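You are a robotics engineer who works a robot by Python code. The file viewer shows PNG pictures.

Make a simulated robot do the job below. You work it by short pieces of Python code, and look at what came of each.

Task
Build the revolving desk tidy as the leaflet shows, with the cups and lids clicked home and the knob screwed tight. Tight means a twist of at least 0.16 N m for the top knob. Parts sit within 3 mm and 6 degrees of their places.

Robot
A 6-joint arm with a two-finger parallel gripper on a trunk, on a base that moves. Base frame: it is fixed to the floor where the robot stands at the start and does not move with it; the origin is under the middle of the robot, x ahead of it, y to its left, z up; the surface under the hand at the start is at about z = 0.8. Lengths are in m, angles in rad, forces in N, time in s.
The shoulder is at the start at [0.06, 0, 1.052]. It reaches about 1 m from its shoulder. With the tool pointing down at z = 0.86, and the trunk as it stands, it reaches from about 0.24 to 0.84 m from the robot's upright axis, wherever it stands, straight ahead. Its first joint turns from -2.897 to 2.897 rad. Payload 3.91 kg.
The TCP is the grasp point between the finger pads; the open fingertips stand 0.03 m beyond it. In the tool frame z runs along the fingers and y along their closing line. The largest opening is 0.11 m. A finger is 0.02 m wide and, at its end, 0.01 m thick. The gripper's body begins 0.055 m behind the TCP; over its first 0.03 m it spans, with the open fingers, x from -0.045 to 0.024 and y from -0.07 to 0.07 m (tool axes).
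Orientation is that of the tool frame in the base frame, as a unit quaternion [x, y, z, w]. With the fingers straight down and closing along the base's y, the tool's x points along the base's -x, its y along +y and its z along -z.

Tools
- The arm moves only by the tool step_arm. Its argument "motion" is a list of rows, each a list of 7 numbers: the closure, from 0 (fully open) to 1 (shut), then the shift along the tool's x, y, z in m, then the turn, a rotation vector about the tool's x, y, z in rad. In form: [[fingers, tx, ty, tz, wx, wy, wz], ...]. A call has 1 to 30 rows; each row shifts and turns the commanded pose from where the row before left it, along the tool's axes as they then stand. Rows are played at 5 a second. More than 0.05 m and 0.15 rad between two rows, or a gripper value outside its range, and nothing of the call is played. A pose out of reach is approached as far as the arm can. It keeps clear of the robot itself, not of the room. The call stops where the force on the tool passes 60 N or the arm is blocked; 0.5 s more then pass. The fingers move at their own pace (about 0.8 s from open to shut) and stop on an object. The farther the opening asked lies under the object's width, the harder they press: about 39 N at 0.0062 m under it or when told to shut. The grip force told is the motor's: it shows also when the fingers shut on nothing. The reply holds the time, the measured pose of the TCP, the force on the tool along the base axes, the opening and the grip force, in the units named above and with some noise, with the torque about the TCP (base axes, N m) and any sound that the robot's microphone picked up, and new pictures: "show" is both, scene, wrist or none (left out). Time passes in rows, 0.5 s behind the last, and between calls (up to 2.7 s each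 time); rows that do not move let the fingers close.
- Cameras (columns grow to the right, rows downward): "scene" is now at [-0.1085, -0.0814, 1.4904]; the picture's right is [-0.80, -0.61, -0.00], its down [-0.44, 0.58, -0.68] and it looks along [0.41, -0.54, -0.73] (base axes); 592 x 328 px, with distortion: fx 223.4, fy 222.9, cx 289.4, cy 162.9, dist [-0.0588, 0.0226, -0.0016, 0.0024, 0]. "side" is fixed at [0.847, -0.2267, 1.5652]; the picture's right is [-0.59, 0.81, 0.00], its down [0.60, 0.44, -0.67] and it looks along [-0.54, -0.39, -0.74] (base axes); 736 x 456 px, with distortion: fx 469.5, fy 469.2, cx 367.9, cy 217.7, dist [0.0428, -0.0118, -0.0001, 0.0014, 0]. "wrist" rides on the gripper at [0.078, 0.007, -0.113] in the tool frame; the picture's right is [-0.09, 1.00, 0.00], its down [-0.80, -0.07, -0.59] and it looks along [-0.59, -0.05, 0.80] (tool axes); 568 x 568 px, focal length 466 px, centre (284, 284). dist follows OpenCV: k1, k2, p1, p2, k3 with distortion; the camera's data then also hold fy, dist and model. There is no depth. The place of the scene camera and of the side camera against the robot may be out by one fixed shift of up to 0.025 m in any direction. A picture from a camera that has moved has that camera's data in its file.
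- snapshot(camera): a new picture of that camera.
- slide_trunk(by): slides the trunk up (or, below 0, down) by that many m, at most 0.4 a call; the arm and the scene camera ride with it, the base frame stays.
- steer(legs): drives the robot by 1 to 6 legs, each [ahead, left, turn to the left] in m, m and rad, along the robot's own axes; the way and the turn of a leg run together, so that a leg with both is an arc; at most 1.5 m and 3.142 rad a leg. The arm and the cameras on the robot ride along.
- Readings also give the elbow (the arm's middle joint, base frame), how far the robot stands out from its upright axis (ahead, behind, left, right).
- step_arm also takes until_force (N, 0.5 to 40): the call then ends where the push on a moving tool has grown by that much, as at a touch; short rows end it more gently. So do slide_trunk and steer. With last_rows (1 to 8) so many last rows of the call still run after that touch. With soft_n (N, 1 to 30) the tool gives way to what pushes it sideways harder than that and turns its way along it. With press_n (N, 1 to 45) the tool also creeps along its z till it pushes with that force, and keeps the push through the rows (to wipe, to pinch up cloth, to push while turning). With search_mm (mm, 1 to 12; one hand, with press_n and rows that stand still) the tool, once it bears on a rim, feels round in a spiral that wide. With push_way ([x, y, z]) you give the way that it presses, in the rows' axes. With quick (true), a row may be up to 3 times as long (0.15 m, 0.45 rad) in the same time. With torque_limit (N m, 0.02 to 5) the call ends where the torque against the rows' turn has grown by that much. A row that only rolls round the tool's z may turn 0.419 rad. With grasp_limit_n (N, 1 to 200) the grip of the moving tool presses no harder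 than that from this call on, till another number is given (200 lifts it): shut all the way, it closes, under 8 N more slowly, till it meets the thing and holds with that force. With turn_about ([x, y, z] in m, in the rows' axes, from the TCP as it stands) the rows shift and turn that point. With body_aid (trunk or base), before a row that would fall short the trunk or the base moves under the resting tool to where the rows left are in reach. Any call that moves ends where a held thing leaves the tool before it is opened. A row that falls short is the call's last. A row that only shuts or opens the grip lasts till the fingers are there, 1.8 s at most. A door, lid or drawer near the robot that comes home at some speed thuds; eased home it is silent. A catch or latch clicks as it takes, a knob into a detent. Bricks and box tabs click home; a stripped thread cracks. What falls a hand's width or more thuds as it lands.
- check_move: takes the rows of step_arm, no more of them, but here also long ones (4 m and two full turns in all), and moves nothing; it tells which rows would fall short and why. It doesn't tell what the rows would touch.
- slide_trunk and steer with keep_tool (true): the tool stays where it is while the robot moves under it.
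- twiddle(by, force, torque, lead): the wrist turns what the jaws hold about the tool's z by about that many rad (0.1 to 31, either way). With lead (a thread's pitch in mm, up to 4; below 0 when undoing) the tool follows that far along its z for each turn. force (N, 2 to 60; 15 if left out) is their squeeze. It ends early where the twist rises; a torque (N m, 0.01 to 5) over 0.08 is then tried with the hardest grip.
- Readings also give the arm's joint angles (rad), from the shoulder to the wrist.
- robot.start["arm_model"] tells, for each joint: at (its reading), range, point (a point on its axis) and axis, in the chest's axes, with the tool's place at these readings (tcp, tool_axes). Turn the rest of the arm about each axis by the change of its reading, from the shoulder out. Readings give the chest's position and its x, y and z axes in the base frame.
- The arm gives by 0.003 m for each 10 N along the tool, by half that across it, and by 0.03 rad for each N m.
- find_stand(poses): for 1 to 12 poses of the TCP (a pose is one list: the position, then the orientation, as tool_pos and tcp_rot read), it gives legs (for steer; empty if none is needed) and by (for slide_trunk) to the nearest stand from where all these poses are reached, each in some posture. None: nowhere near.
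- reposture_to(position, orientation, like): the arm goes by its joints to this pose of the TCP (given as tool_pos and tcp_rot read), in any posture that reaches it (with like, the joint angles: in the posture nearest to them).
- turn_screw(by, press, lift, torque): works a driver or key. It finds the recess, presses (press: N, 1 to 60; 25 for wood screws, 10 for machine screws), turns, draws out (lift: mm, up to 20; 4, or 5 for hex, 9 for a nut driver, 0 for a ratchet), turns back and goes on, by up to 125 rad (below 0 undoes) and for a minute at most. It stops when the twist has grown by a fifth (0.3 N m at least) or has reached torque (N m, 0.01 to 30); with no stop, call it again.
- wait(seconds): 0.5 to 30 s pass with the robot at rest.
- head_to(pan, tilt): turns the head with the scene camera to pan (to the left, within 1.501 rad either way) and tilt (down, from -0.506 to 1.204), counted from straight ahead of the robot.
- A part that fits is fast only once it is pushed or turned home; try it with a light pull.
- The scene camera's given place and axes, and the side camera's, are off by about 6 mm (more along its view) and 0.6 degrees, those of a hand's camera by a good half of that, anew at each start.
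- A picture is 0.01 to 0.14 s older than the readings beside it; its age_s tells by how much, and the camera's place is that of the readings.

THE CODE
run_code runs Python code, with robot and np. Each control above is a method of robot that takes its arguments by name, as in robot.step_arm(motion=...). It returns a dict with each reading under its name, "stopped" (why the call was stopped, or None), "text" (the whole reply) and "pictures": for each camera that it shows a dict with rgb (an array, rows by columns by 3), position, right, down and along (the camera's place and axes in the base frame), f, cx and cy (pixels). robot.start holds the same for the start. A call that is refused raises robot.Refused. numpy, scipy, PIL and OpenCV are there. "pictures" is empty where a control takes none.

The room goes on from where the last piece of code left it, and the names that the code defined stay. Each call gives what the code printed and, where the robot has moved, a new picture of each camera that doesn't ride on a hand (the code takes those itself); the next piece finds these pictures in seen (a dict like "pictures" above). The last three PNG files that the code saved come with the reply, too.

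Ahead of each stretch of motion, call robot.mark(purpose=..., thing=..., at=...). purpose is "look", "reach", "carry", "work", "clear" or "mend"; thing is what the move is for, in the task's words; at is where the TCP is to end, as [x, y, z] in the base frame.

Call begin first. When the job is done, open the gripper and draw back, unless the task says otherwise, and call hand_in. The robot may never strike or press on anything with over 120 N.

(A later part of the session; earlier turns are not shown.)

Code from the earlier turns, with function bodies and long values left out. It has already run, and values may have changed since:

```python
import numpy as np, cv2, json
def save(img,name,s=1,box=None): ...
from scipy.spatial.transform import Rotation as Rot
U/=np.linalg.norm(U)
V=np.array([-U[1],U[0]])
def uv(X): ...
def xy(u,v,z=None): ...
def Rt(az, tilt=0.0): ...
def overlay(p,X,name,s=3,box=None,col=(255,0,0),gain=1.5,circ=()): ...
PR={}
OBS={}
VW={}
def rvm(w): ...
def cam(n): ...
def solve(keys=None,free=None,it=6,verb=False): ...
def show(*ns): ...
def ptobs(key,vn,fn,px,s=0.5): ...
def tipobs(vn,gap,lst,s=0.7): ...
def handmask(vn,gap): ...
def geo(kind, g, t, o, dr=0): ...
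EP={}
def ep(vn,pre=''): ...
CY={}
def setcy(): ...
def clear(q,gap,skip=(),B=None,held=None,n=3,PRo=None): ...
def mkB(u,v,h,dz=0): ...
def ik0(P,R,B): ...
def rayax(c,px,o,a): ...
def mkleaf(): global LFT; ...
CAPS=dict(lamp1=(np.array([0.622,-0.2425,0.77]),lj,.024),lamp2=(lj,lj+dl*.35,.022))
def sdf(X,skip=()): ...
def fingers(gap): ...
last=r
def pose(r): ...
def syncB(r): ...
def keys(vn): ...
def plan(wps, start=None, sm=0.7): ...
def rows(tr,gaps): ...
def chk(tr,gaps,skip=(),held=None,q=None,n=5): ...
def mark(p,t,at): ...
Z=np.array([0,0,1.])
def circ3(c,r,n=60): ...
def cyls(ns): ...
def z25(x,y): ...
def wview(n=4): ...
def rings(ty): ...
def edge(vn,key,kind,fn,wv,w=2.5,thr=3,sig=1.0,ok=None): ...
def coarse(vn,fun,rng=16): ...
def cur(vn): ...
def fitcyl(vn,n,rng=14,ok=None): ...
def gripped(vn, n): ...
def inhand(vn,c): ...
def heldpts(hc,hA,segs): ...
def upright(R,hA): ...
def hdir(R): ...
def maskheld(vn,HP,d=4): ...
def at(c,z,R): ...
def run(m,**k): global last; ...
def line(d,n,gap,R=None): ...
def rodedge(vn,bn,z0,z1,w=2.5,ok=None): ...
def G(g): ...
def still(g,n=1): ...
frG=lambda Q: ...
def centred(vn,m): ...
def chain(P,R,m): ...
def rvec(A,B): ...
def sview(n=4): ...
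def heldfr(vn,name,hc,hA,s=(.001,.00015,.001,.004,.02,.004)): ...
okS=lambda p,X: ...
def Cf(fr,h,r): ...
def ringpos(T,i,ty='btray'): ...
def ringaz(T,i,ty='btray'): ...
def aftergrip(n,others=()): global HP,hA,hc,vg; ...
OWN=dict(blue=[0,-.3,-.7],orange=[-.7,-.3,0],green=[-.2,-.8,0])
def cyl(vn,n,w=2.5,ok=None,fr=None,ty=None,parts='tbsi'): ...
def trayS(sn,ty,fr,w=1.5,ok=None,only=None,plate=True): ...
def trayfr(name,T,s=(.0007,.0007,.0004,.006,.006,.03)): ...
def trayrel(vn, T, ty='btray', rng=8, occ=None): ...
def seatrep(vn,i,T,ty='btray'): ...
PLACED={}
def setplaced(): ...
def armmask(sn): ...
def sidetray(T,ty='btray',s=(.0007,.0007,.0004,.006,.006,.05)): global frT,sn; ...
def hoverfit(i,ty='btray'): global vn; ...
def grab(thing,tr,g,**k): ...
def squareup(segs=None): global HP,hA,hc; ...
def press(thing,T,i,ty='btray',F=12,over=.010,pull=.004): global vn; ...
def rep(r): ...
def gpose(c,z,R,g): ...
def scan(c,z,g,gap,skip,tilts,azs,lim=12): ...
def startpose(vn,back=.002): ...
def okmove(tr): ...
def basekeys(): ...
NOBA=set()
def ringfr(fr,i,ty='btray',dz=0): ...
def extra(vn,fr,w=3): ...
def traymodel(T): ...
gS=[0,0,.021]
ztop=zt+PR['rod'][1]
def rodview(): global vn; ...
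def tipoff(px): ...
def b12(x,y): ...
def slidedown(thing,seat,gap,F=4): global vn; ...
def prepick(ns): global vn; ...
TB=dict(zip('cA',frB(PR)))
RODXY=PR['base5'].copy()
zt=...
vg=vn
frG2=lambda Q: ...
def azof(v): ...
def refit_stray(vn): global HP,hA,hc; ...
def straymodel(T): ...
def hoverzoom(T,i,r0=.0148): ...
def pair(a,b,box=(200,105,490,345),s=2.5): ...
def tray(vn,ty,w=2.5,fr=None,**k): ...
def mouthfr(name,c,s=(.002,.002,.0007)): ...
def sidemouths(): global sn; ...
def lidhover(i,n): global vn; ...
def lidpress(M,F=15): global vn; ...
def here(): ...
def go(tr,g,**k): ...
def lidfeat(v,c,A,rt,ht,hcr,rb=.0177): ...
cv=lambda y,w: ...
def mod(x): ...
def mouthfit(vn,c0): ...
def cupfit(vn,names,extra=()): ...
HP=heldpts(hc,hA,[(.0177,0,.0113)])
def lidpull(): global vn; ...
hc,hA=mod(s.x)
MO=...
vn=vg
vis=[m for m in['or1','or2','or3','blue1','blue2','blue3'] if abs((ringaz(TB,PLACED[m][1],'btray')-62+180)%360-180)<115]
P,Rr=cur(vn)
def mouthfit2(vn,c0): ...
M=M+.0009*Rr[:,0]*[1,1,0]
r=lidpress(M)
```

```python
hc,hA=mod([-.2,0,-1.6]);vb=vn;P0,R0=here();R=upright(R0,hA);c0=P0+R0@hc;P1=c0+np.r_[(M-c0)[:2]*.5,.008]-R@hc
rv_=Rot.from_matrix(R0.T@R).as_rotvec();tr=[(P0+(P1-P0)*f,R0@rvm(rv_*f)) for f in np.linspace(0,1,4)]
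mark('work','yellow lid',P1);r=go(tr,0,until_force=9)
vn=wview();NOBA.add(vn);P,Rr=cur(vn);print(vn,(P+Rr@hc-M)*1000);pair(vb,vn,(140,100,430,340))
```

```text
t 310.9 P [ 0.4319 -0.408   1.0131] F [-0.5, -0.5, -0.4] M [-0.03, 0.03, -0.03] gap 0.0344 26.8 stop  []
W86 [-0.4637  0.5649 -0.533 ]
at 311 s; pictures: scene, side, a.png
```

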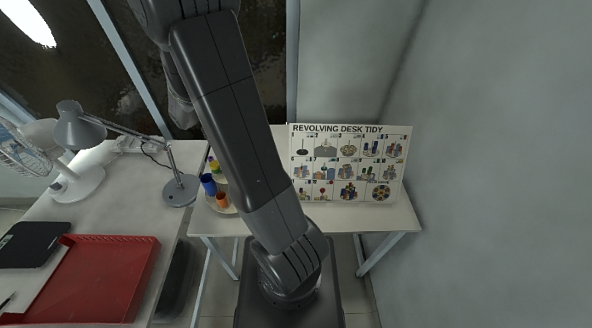

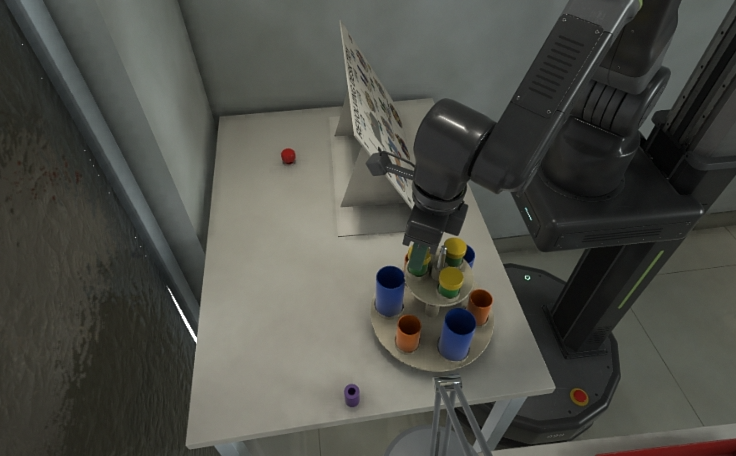

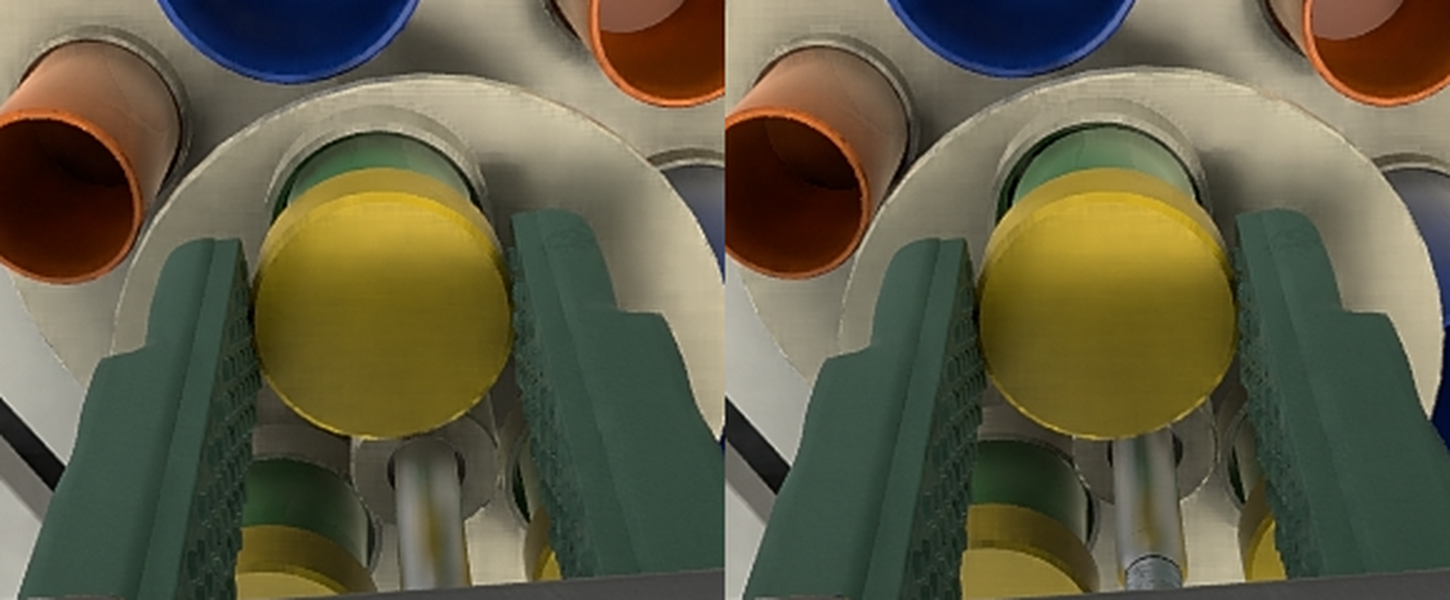

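```python
save(np.concatenate([np.clip(VW[v]['p']['rgb'][130:215,232:356]*k,0,255) for v,k in((vb,1.7),(vn,1.7))],1),'a.png',6)
PLACED['lid1']=('stray',1);setplaced()
print('purple',uv(PR['purple']),PR['dpurple'])
scan(PR['purple'],zt+.024,gS,.040,('purple','table'),[0,6,12,18,24,31],range(-180,180,15),lim=15)
print('at rod')
scan(RODXY,zt+.166+.024,gS,.036,('rod',),[0,12,18,24,31],range(-180,180,30),lim=-20)
print({k:v for k,v in CY.items() if k in('lid1','lid2','lid3','stray.h','rod','dome')},ztop-zt)
```

```text
purple [0.0277 0.3297] [0.0118 0.0335 0.0061]
  tilt 0 
  tilt 6  -180:27 -165:32 -150:29 -135:15cam-lamp1 -120:17cam-lamp1 -105:15cam-lamp1 -90:29 -75:32 -60:27 -45:21arm-lamp1 -30:15arm-lamp1 165:21arm-lamp1
  tilt 12  -180:37 -165:43 -150:39 -135:31 -120:33 -105:29 -90:35 -75:47 -60:37 -45:27 -30:15arm-lamp2 150:20arm-lamp1 165:33
  tilt 18  -180:33 -165:43 -150:50 -135:47 -120:49 -105:45 -90:46 -75:54 -60:44 -45:29 150:30 165:32
  tilt 24  -180:30 -165:43 -150:50 -135:55 -120:57 -105:60 -90:59 -75:61 -60:46 -45:28 135:19arm-lamp1(q6 0.2) 150:28 165:22body-or3
  tilt 31  -180:27 -165:42 -150:51 -135:55 -120:58 -105:59 -90:62 -75:62 -60:44 -45:23arm-lamp1 150:18arm-lid1
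at rod
  tilt 0  -180:-2fing-lid1 -150:-2fing-lid1 -120:-2fing-lid2 -90:-2fing-lid2 -60:-2fing-lid1 -30:-2fing-lid1 0:-2fing-lid1 30:-2fing-lid1 60:-2fing-lid2 90:-2fing-lid2 120:-2fing-lid1 150:-2fing-lid1
  tilt 12  -180:-4fing-lid1 -150:-4fing-lid3 -120:-3fing-lid3 -90:-3fing-lid2 -60:-4fing-lid2 -30:-4fing-lid1 0:-3fing-lid1 30:-3fing-lid3 60:-4fing-lid3 90:-4fing-lid2 120:-3fing-lid2 150:-3fing-lid1
  tilt 18  -180:-5fing-lid1 -150:-5fing-lid3 -120:-3fing-lid3 -90:-4fing-lid2 -60:-5fing-lid2 -30:-5fing-lid1 0:-3fing-lid1 30:-4fing-lid3 60:-5fing-lid3 90:-5fing-lid2 120:-3fing-lid2 150:-4fing-lid1
  tilt 24  -180:-5fing-lid1 -150:-5fing-lid3 -120:-3fing-lid3 -90:-5fing-lid2 -60:-5fing-lid2 -30:-5fing-lid1 0:-3fing-lid1 30:-5fing-lid3 60:-5fing-lid3 90:-5fing-lid2 120:-3fing-lid2(q6 0.0) 150:-5fing-lid1
  tilt 31  -180:-4fing-lid1 -150:-4fing-lid3 -120:-3fing-lid3 -90:-4fing-lid2 -60:-4fing-lid2 -30:-4fing-lid1 0:-3fing-lid1 30:-4fing-lid3 60:-4fing-lid3 90:-4fing-lid2 150:-4fing-lid1
{'rod': (array([ 0.42  , -0.3791]), 0.005, np.float64(0.7993330715528352), np.float64(1.0103330715528351)), 'dome': (array([ 0.42  , -0.3791]), 0.045, np.float64(0.7993330715528352), np.float64(0.8163330715528352)), 'stray.h': (array([ 0.4194, -0.3789]), 0.012, np.float64(0.9364060356466001), np.float64(0.9654060356466001)), 'lid2': (array([ 0.4385, -0.3508]), 0.018, np.float64(0.9725875493545252), np.float64(0.9825875493545252)), 'lid3': (array([ 0.3855, -0.3764]), 0.018, np.float64(0.9725875493545252), np.float64(0.9825875493545252)), 'lid1': (array([ 0.4342, -0.4095]), 0.018, np.float64(0.9725875493545252), np.float64(0.9825875493545252))} 0.21340524367639635
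at 311 s; pictures: a.png
```

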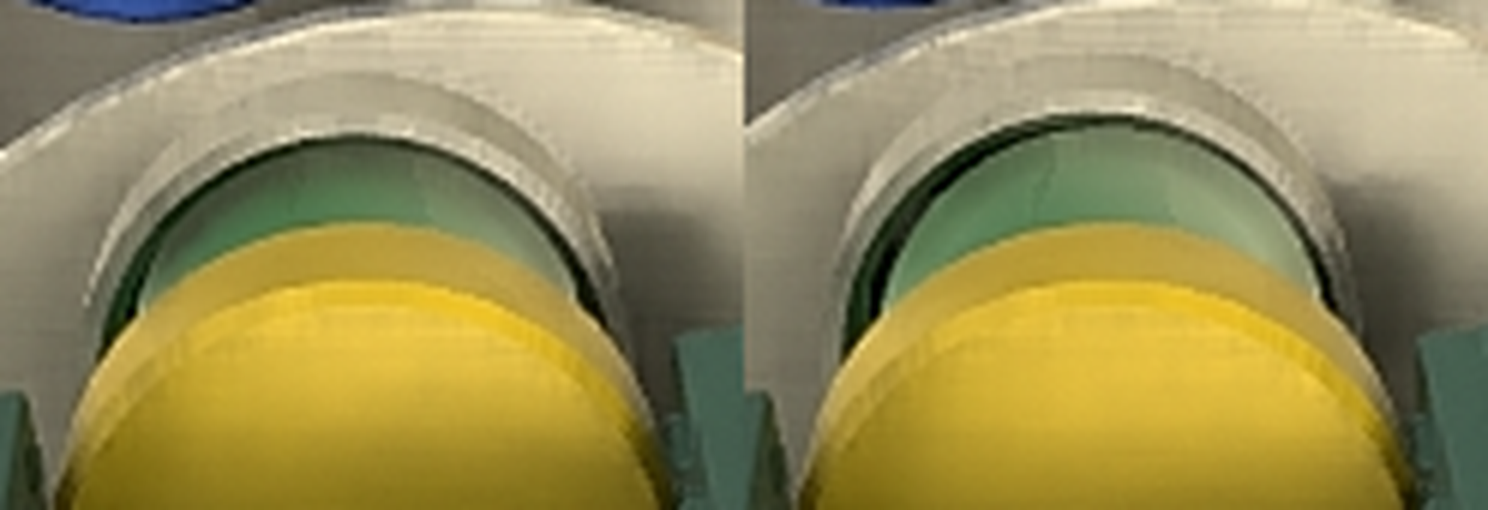

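```python
vb=vn;P0,R0=here();mv=-.0052*Z-.0005*R0[:,1]
mark('work','yellow lid',P0+mv);r=run(line(mv,3,0,R0),until_force=4)
vn=wview();NOBA.add(vn);P,Rr=cur(vn);print(vn,(P+Rr@hc-M)*1000);pair(vb,vn,(140,100,430,340))
for k in('lid1','lid2','lid3'): CY[k]=(CY[k][0],.018,zt+.175,zt+.187)
n='purple';gT=[.001,0,.0215];hP=PR['dpurple'][1];P0,R0=here();R=Rt(-78,29);Pg=gpose(PR[n],zt+hP,R,gT)
tr=plan([(P0+.075*Z,R0,.15),(xy(.11,.33,1.09),Rt(-45,12),.2),(Pg+.13*Z+np.r_[.02*U+.01*V,0],Rt(-78,27),.2),(Pg+.035*Z,R,.13)],(P0,R0),sm=.6)
g=np.interp(np.arange(len(tr)-1),[0,6,7],[.05,.05,.04])
c=chk(tr,g,('lid1','gr3','purple'),n=12);okmove(tr);print(CAPS)
```

```text
t 312.1 P [ 0.4318 -0.4073  1.0086] F [-0.6, -0.2, -0.2] M [-0.02, -0.03, 0.04] gap 0.0344 27.2 stop  []
W87 [ 0.2289  0.6329 -5.2032]
rows 28 ikerr 0.0000 maxdq 0.13 minq6 0.75 q [-0.64  1.29  0.72  0.19  1.6   0.37] [(17, 'fing-lid3', 0), (21, 'fing-gr1', 0), (24, 'fing-rod', 0), (25, 'fing-stray.h', 0), (27, 'fing-lid2', 0), (29, 'fing-stray', 0), (30, 'fing-gr2', 0), (46, 'fing-teal', 0), (56, 'fing-table', 27), (73, 'fing-btray', 27), (74, 'cam-lamp1', 27), (76, 'cam-lamp2', 27)]
every row is in reach
{'lamp1': (array([ 0.622 , -0.2425,  0.77  ]), array([ 0.5929, -0.2745,  1.017 ]), 0.024), 'lamp2': (array([ 0.5929, -0.2745,  1.017 ]), array([ 0.8108, -0.0742,  1.2038]), 0.022)}
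at 312 s; pictures: scene, side, a.png
```

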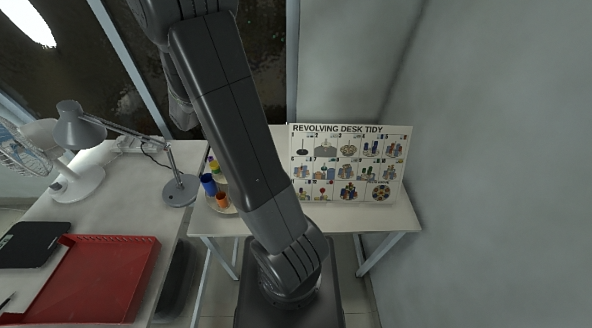

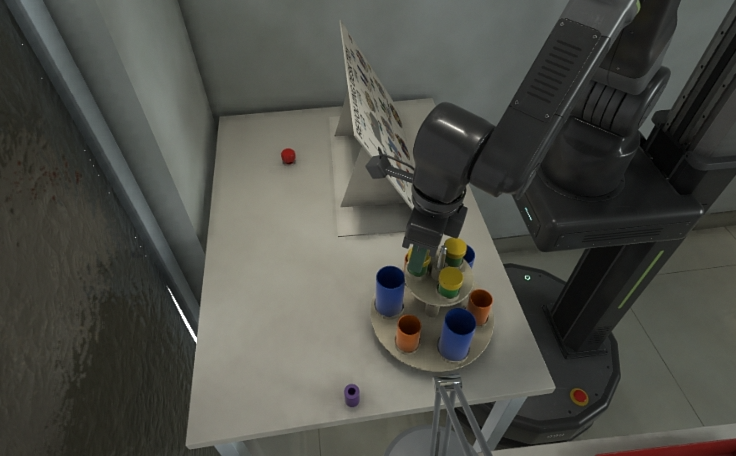

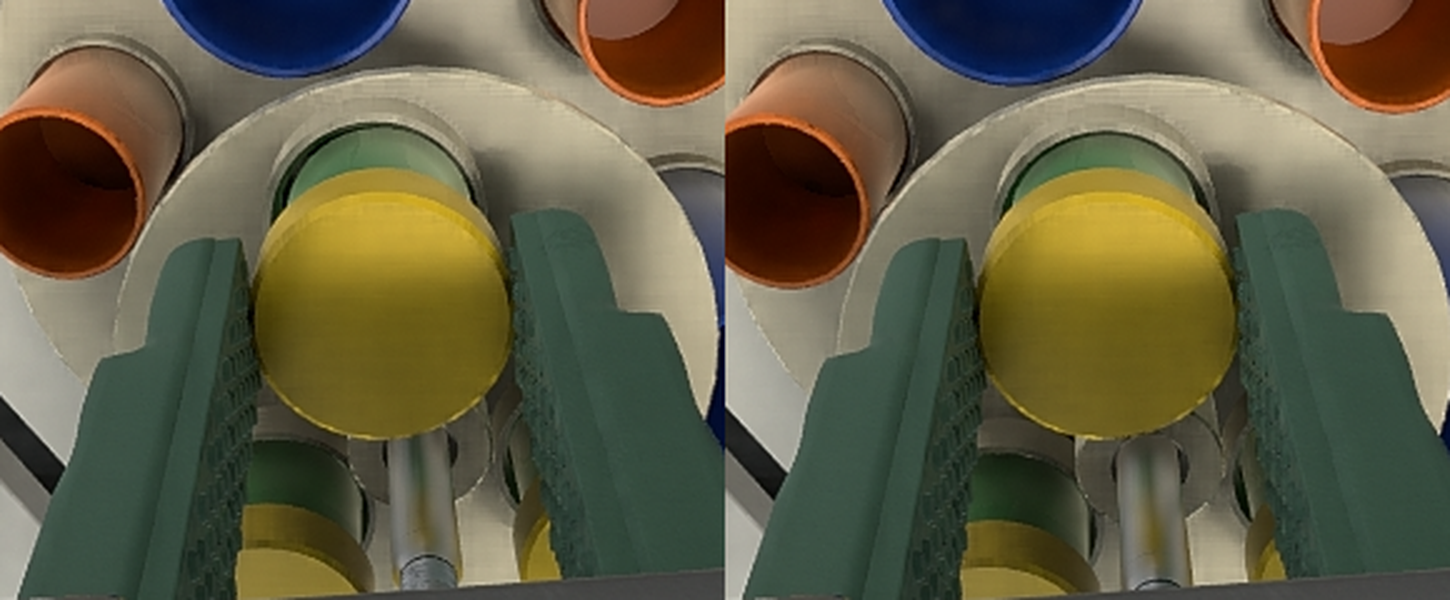

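```python
mark('clear','yellow lid',P0);r=run(still(.050))
mark('reach','purple spacer',Pg);r=go(tr,g)
prepick([n]);sn=sview();NOBA.add(sn)
save(np.clip(VW[sn]['p']['rgb']*1.4,0,255),'a.png',6,(360,230,510,380))
```

```text
t 312.9 P [ 0.4314 -0.4071  1.009 ] F [0.1, -0.2, -0.2] M [-0.02, -0.01, 0.02] gap 0.0501 0.0 stop  ['mean force: [0.05, 0.11, 0.12]']
t 318.8 P [ 0.6259 -0.4125  0.8844] F [-0.1, -0.6, 0.2] M [0.02, 0.02, 0.0] gap 0.0399 0.0 stop  []
W88 [array([ 0., -1.])]
rms 0.3692332633607655 88
vW88 [ 0.32 -0.39 -0.7  -0.1  -0.09  0.  ] +- [0.09 0.09 0.46 0.99 0.99 1.  ]
at 319 s; pictures: scene, side, b.png, a.png
```

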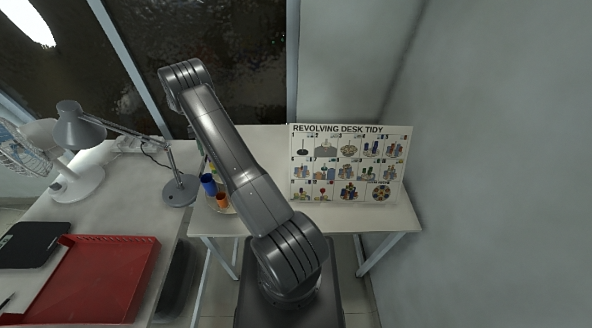

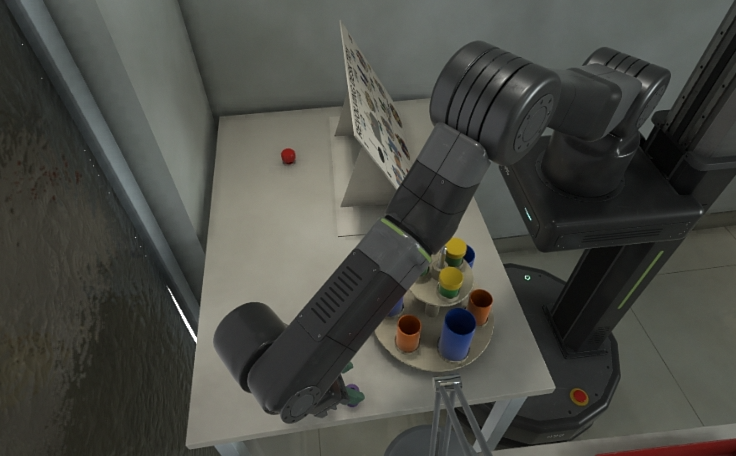

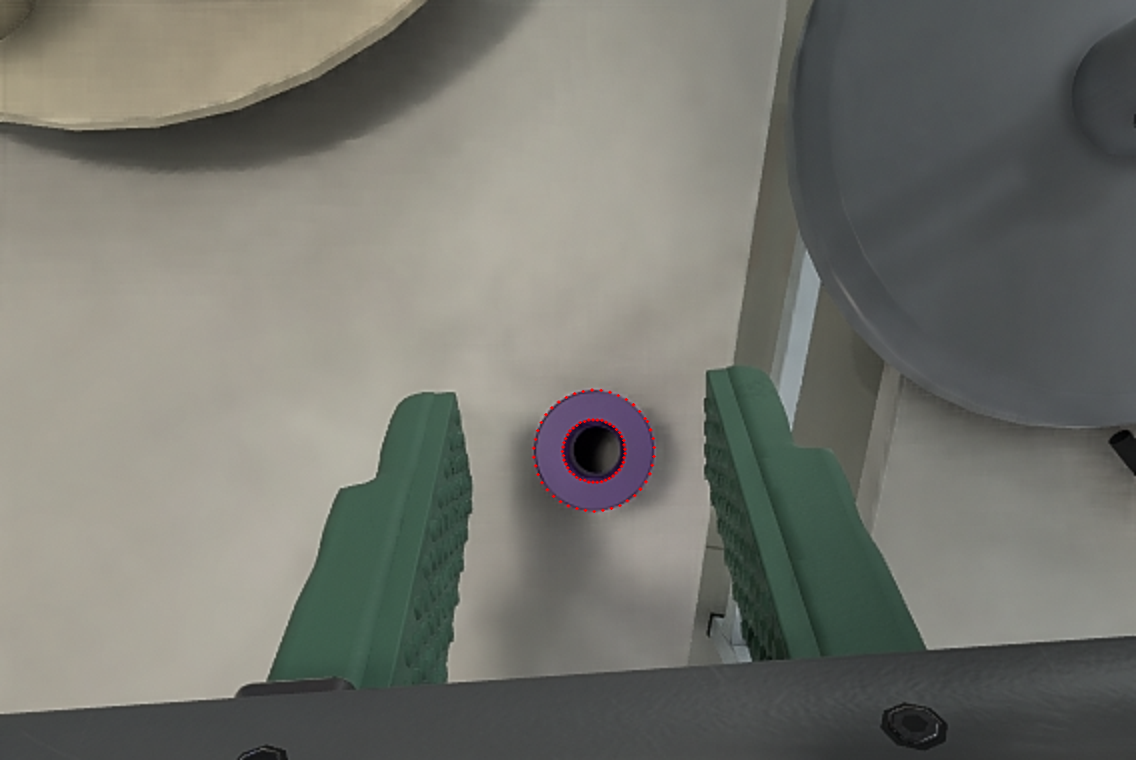

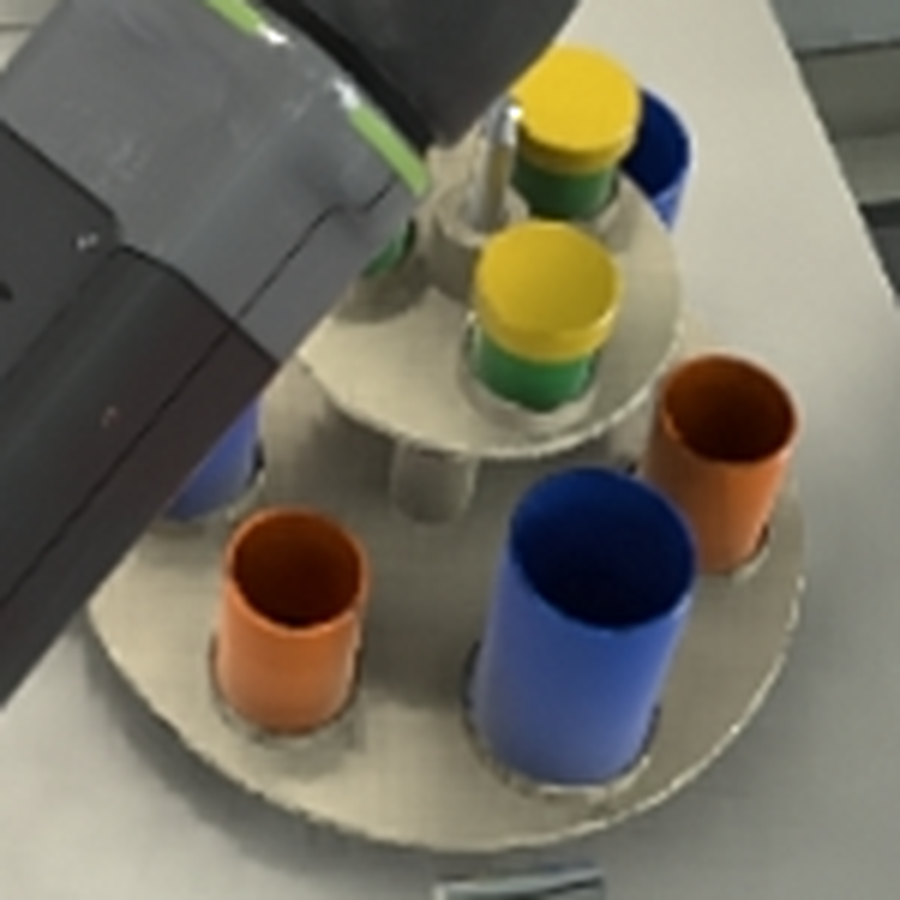

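```python
tr=plan([(Pg-.0005*Z,R,.06)],cur(vn),sm=.4);g=np.full(len(tr)-1,.040);chk(tr,g,(n,));assert np.linalg.norm(tr[0][0]-pose(last)[0])<.005
r=grab('purple spacer',tr,g,grasp_limit_n=30);aftergrip(n);vn=vg;squareup();print(hc,hA[:,2],(hc+hP*hA[:,2])*1000)
P0,R0=cur(vn);R=upright(Rt(-108,29),hA);Ph=at(RODXY+[.0004,0],ztop+.012,R)
tr=plan([(P0+.10*Z+np.r_[.012*U,0],R0,.16),(xy(.09,.29,1.10),Rt(-95,29),.2),(Ph+.025*Z,R,.18),(Ph,R,.08)],(P0,R0),sm=.6)
c=chk(tr,.023,('table',),HP,n=8);okmove(tr);print(P0,pose(last)[0],Ph)
```

```text
rows 5 ikerr 0.0000 maxdq 0.02 minq6 1.55 q [-0.64  1.34  0.72  0.19  1.55  0.36] [(20, 'fing-table', 4), (68, 'fing-btray', 2), (70, 'body-purple', 4), (70, 'cam-lamp1', 2), (72, 'cam-lamp2', 2)]
t 321.7 P [ 0.626  -0.4138  0.8497] F [0.7, -0.2, -0.3] M [-0.02, 0.05, 0.01] gap 0.0225 27.3 stop  ['mean force: [0.04, -0.01, 0.11]']
W89 shift [-0.5 -7. ]
rms 0.3447352890209326 88
moved [-2.3289  0.492 ]
hc [-14.0199   0.0564  51.3356] [ 0.4912 -0.0018 -0.871 ]
[-0.014   0.      0.0513] [ 0.4912 -0.     -0.871 ] [ 2.4206 -0.     22.1854]
rows 16 ikerr 0.0000 maxdq 0.12 minq6 1.45 q [-0.52  0.59  1.49  0.37  1.45  0.7 ] [(16, 'held-rod', 15), (36, 'fing-rod', 15), (39, 'held-lid1', 15), (39, 'held-lid2', 15), (39, 'held-lid3', 15), (46, 'held-gr1', 15), (46, 'held-gr2', 15), (46, 'held-gr3', 15)]
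every row is in reach
[ 0.6255 -0.4135  0.851 ] [ 0.626  -0.4138  0.8497] [ 0.4256 -0.3905  1.0764]
at 322 s; pictures: scene, side, a.png
```

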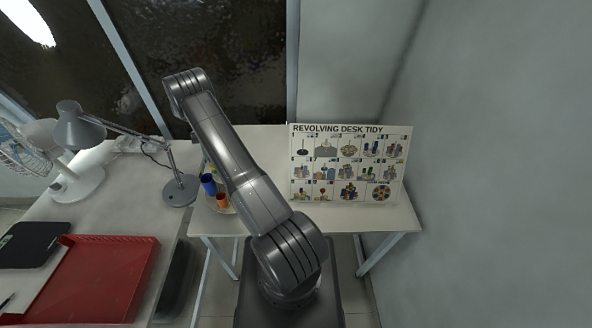

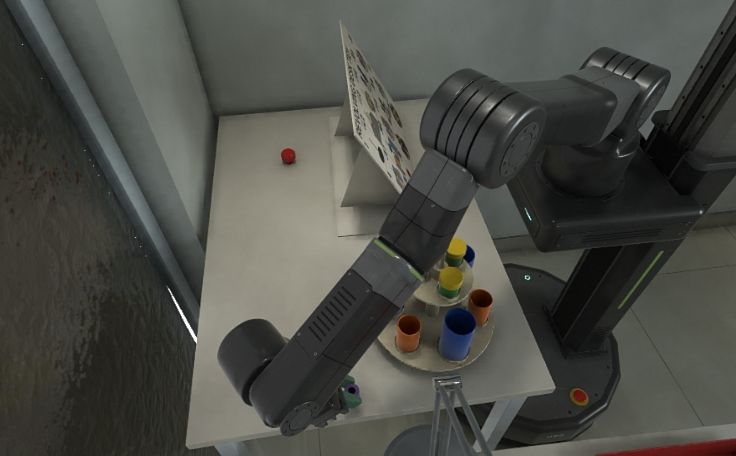

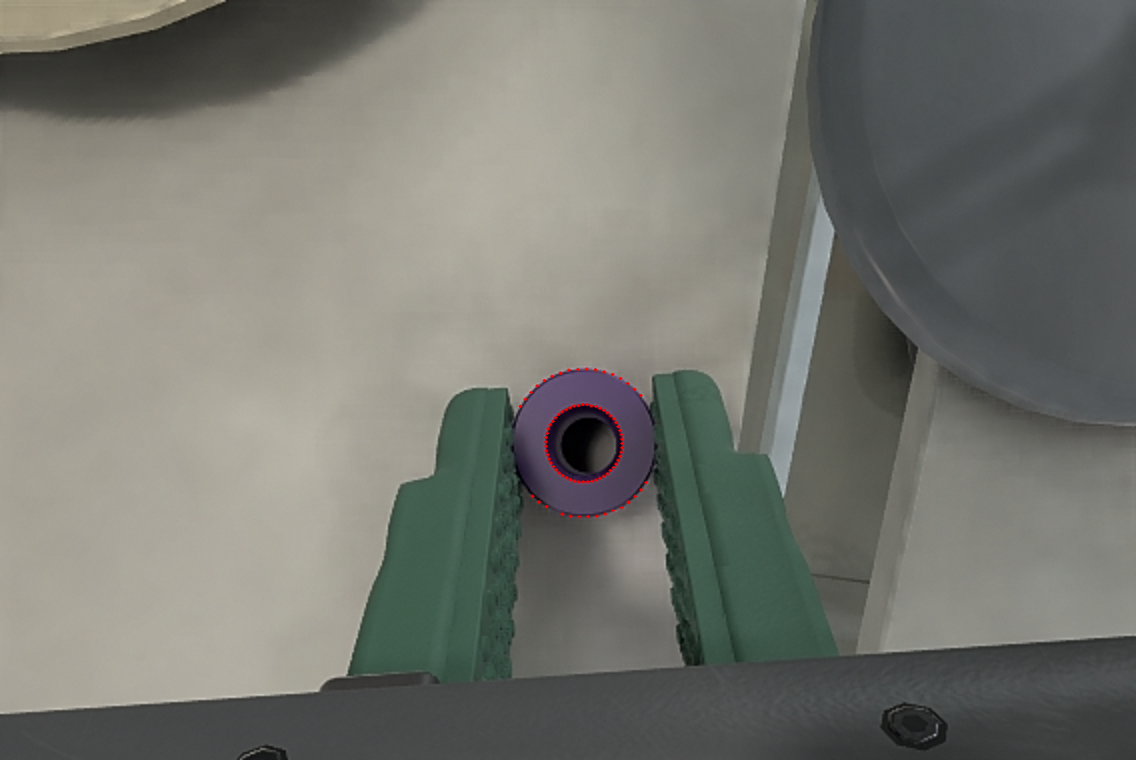

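```python
mark('carry','purple spacer',Ph-.059*Z);r=go(tr,0);rodview()
overlay(cam(vn),np.r_[circ3(np.r_[RODXY,ztop],.003,12),circ3([0,0,0],.0058,30)@(cur(vn)[1]@hA).T+cur(vn)[0]+cur(vn)[1]@hc],'b.png',12,(257,187,327,257),gain=1.8);
```

```text
t 325.2 P [ 0.4236 -0.3907  1.0748] F [-0.3, 1.1, -0.5] M [-0.01, 0.0, 0.01] gap 0.0225 27.2 stop  []
W90 off by readings [-2.0811  0.1943 11.317 ] [-0.0057 -0.0025  1.    ]
at 325 s; pictures: scene, side, a.png, b.png
```

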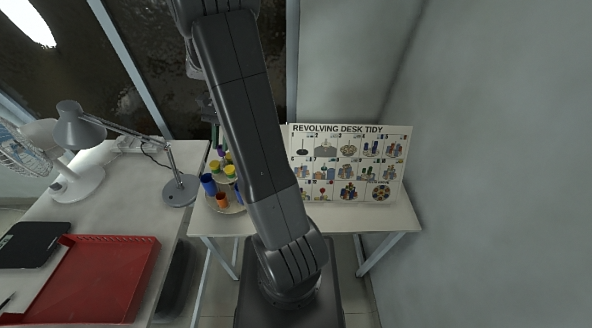

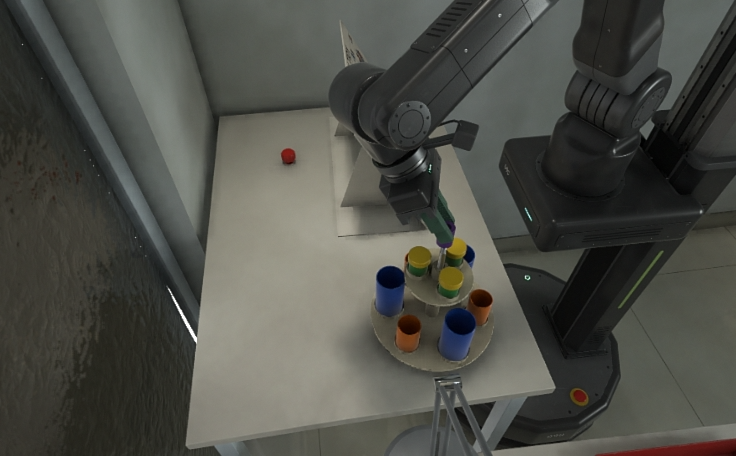

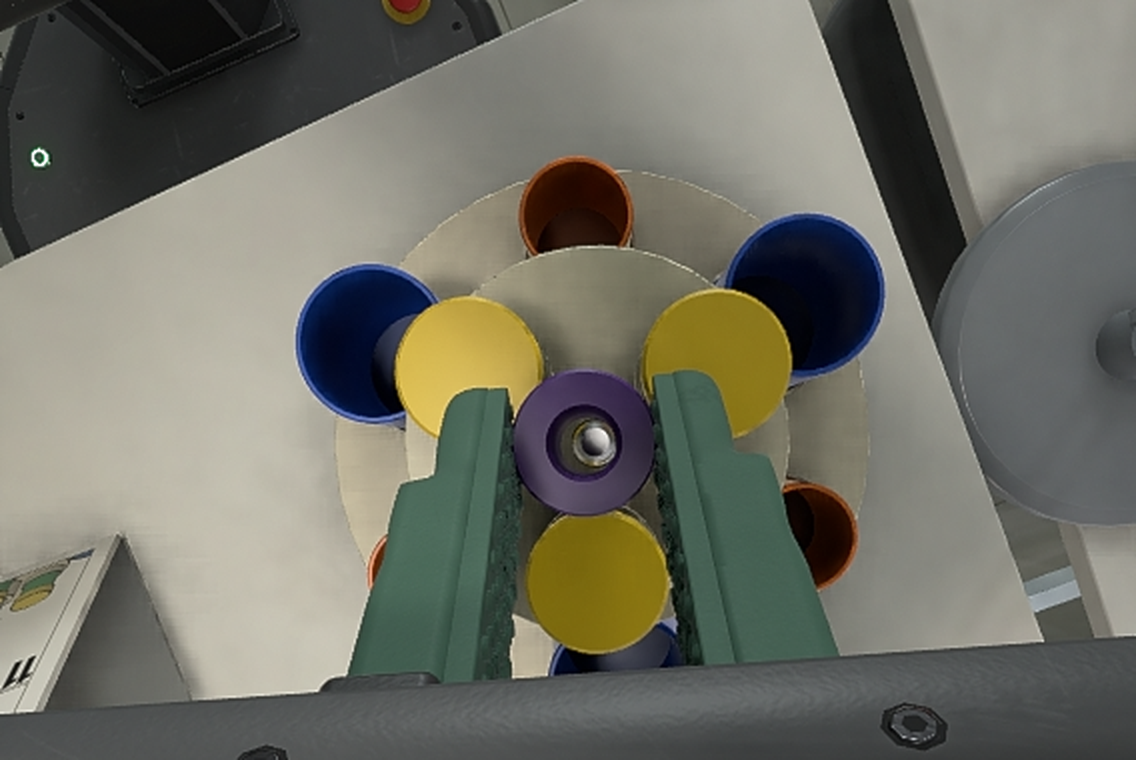

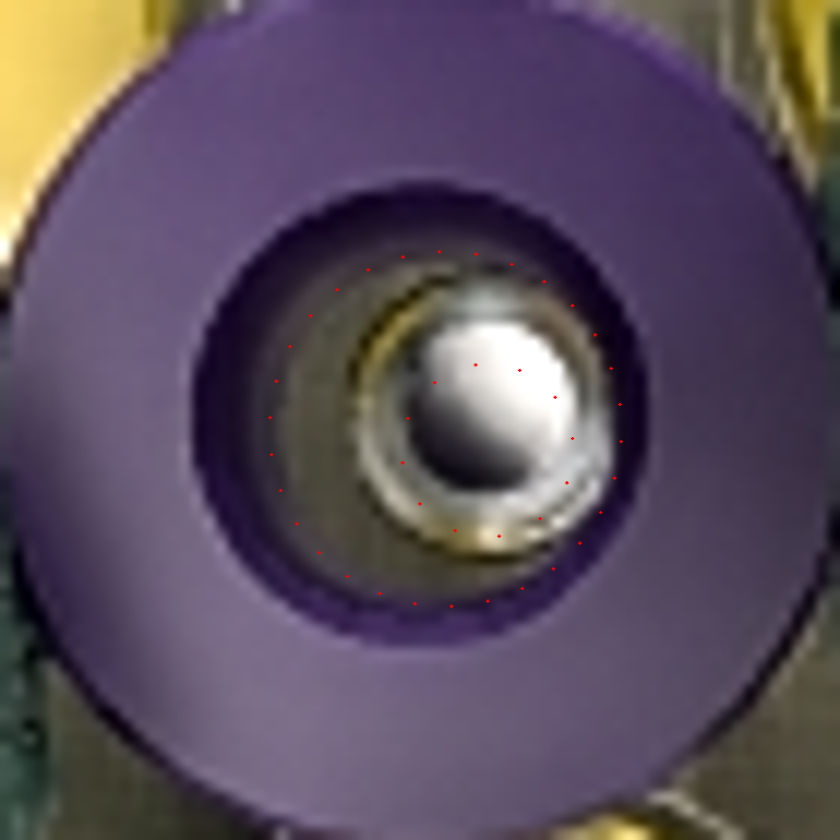

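```python
def b12b(x,y): return (257+(x+.5)/12-.5,187+(y+.5)/12-.5)
d=tipoff(b12b(492,405));print(d*1000);P0,R0=cur(vn);print('tip',P0+R0@hc+d)
r=run(line([d[0],d[1],d[2]+.004],3,0,R0)+line(-.012*Z,3,0,R0),until_force=4);rodview()
overlay(cam(vn),np.r_[circ3(np.r_[RODXY,ztop],.003,12),circ3([0,0,0],.0058,30)@(cur(vn)[1]@hA).T+cur(vn)[0]+cur(vn)[1]@hc],'b.png',12,(257,187,327,257),gain=1.8);
```

```text
[  1.0178   1.4298 -11.317 ]
tip [ 0.419  -0.3774  1.0128]
t 326.8 P [ 0.4263 -0.3898  1.0545] F [-0.3, 0.0, 0.3] M [-0.02, -0.03, 0.02] gap 0.0225 27.0 stop  []
W91 off by readings [-0.4572  1.1513 -7.973 ] [-0.0048 -0.0007  1.    ]
at 327 s; pictures: scene, side, a.png, b.png
```

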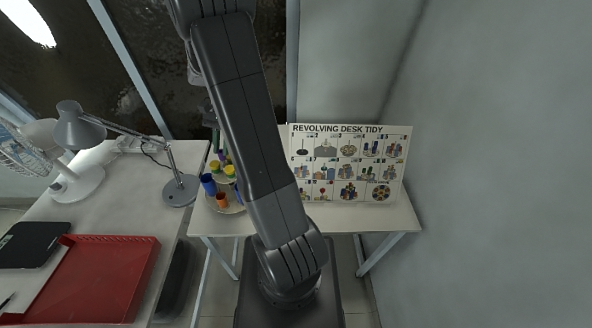

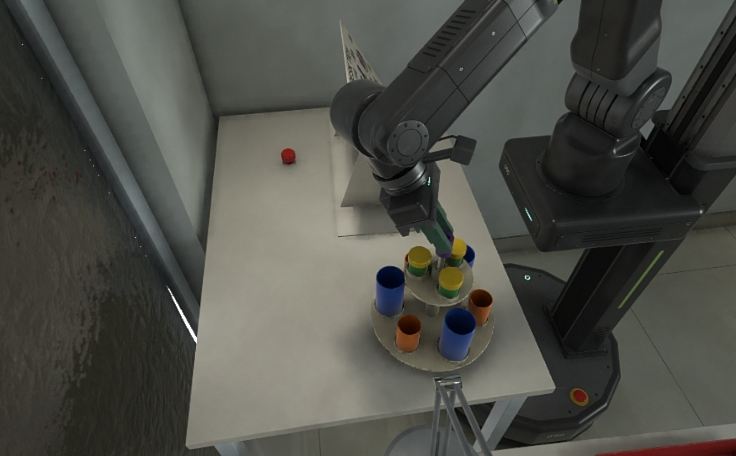

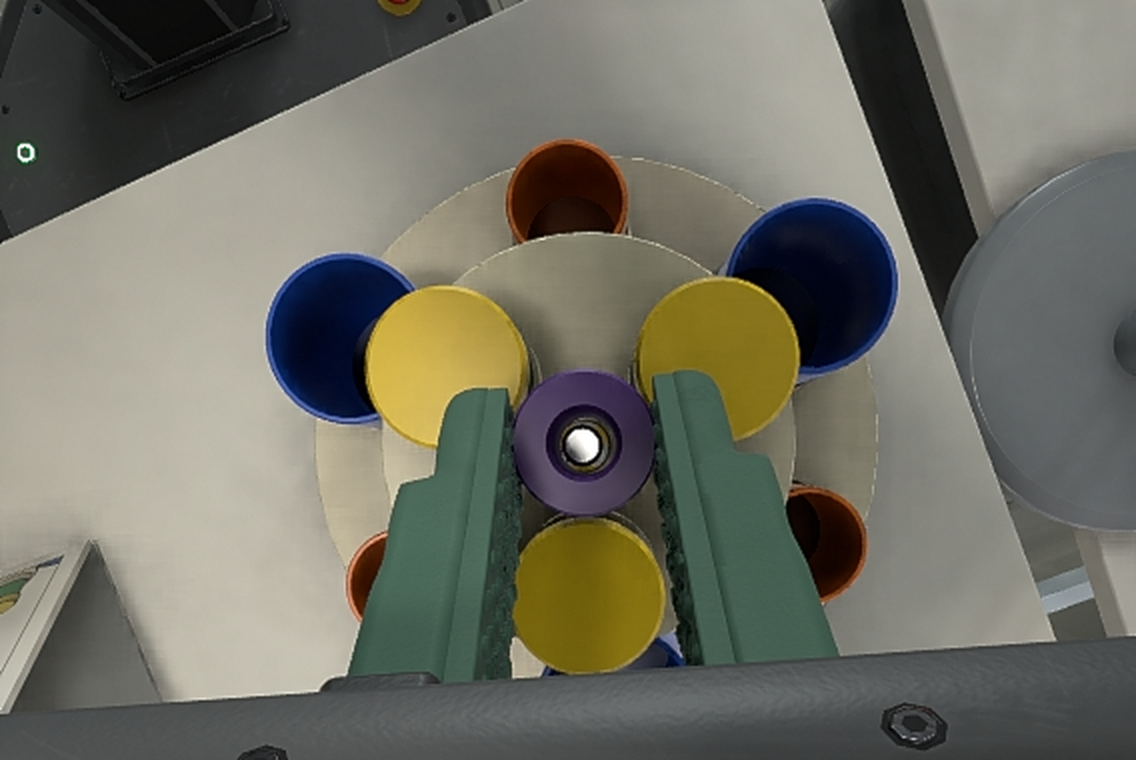

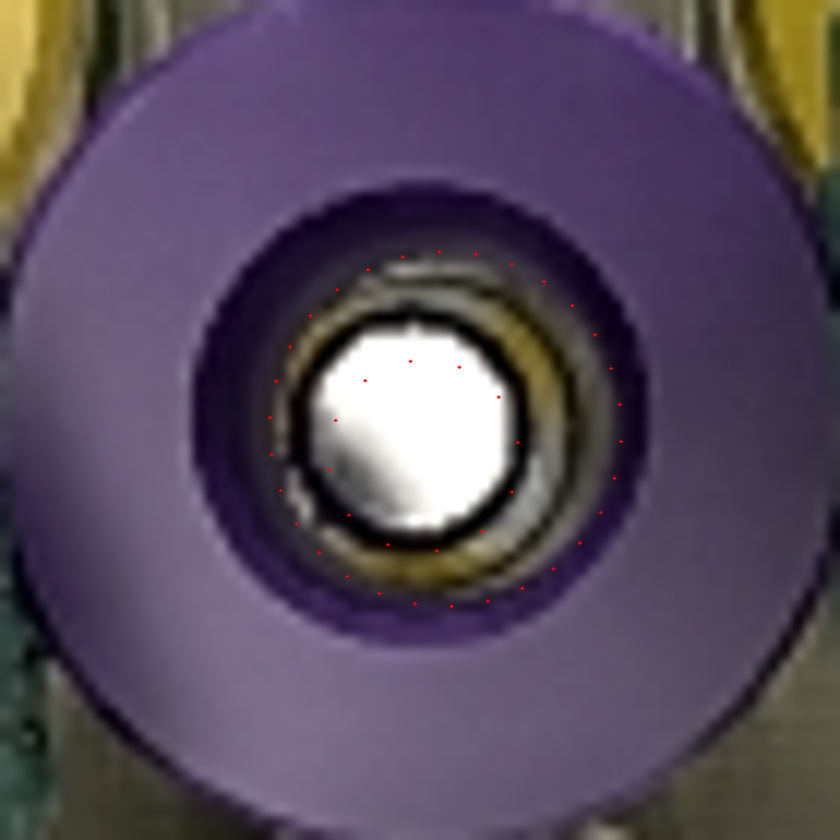

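```python
d=tipoff(b12b(412,428));P0,R0=cur(vn);print(d*1000,'tip',P0+R0@hc+d);h=(P0+R0@hc)[2]-zt-.166
r=run(line([d[0]*.8,d[1]*.8,-.003],1,0,R0)+line(-(h-.009)*Z,6,0,R0)+line(-.0125*Z,5,0,R0),until_force=4)
vn=wview();NOBA.add(vn);P,Rr=cur(vn);print(vn,(P+Rr@hc-np.r_[RODXY,zt])*1000)
save(np.clip(VW[vn]['p']['rgb']*1.3,0,255),'a.png',2,(0,0,568,380))
overlay(cam(vn),circ3(np.r_[RODXY,ztop],.003,12),'b.png',12,(257,187,327,257),gain=1.5)
sn=sview();NOBA.add(sn);save(np.clip(VW[sn]['p']['rgb']*1.4,0,255),'c.png',8,(380,210,500,320))
```

```text
[-0.8344 -0.3726  7.973 ] tip [ 0.4187 -0.3782  1.0128]
t 329.4 P [ 0.425  -0.39    1.0185] F [-0.3, -0.3, -0.5] M [-0.04, -0.02, -0.01] gap 0.0225 27.3 stop stopped in row 10: the force on the tool changed by as much as was asked []
W92 [  0.7455   0.1247 168.3145]
at 329 s; pictures: scene, side, a.png, b.png, c.png
```

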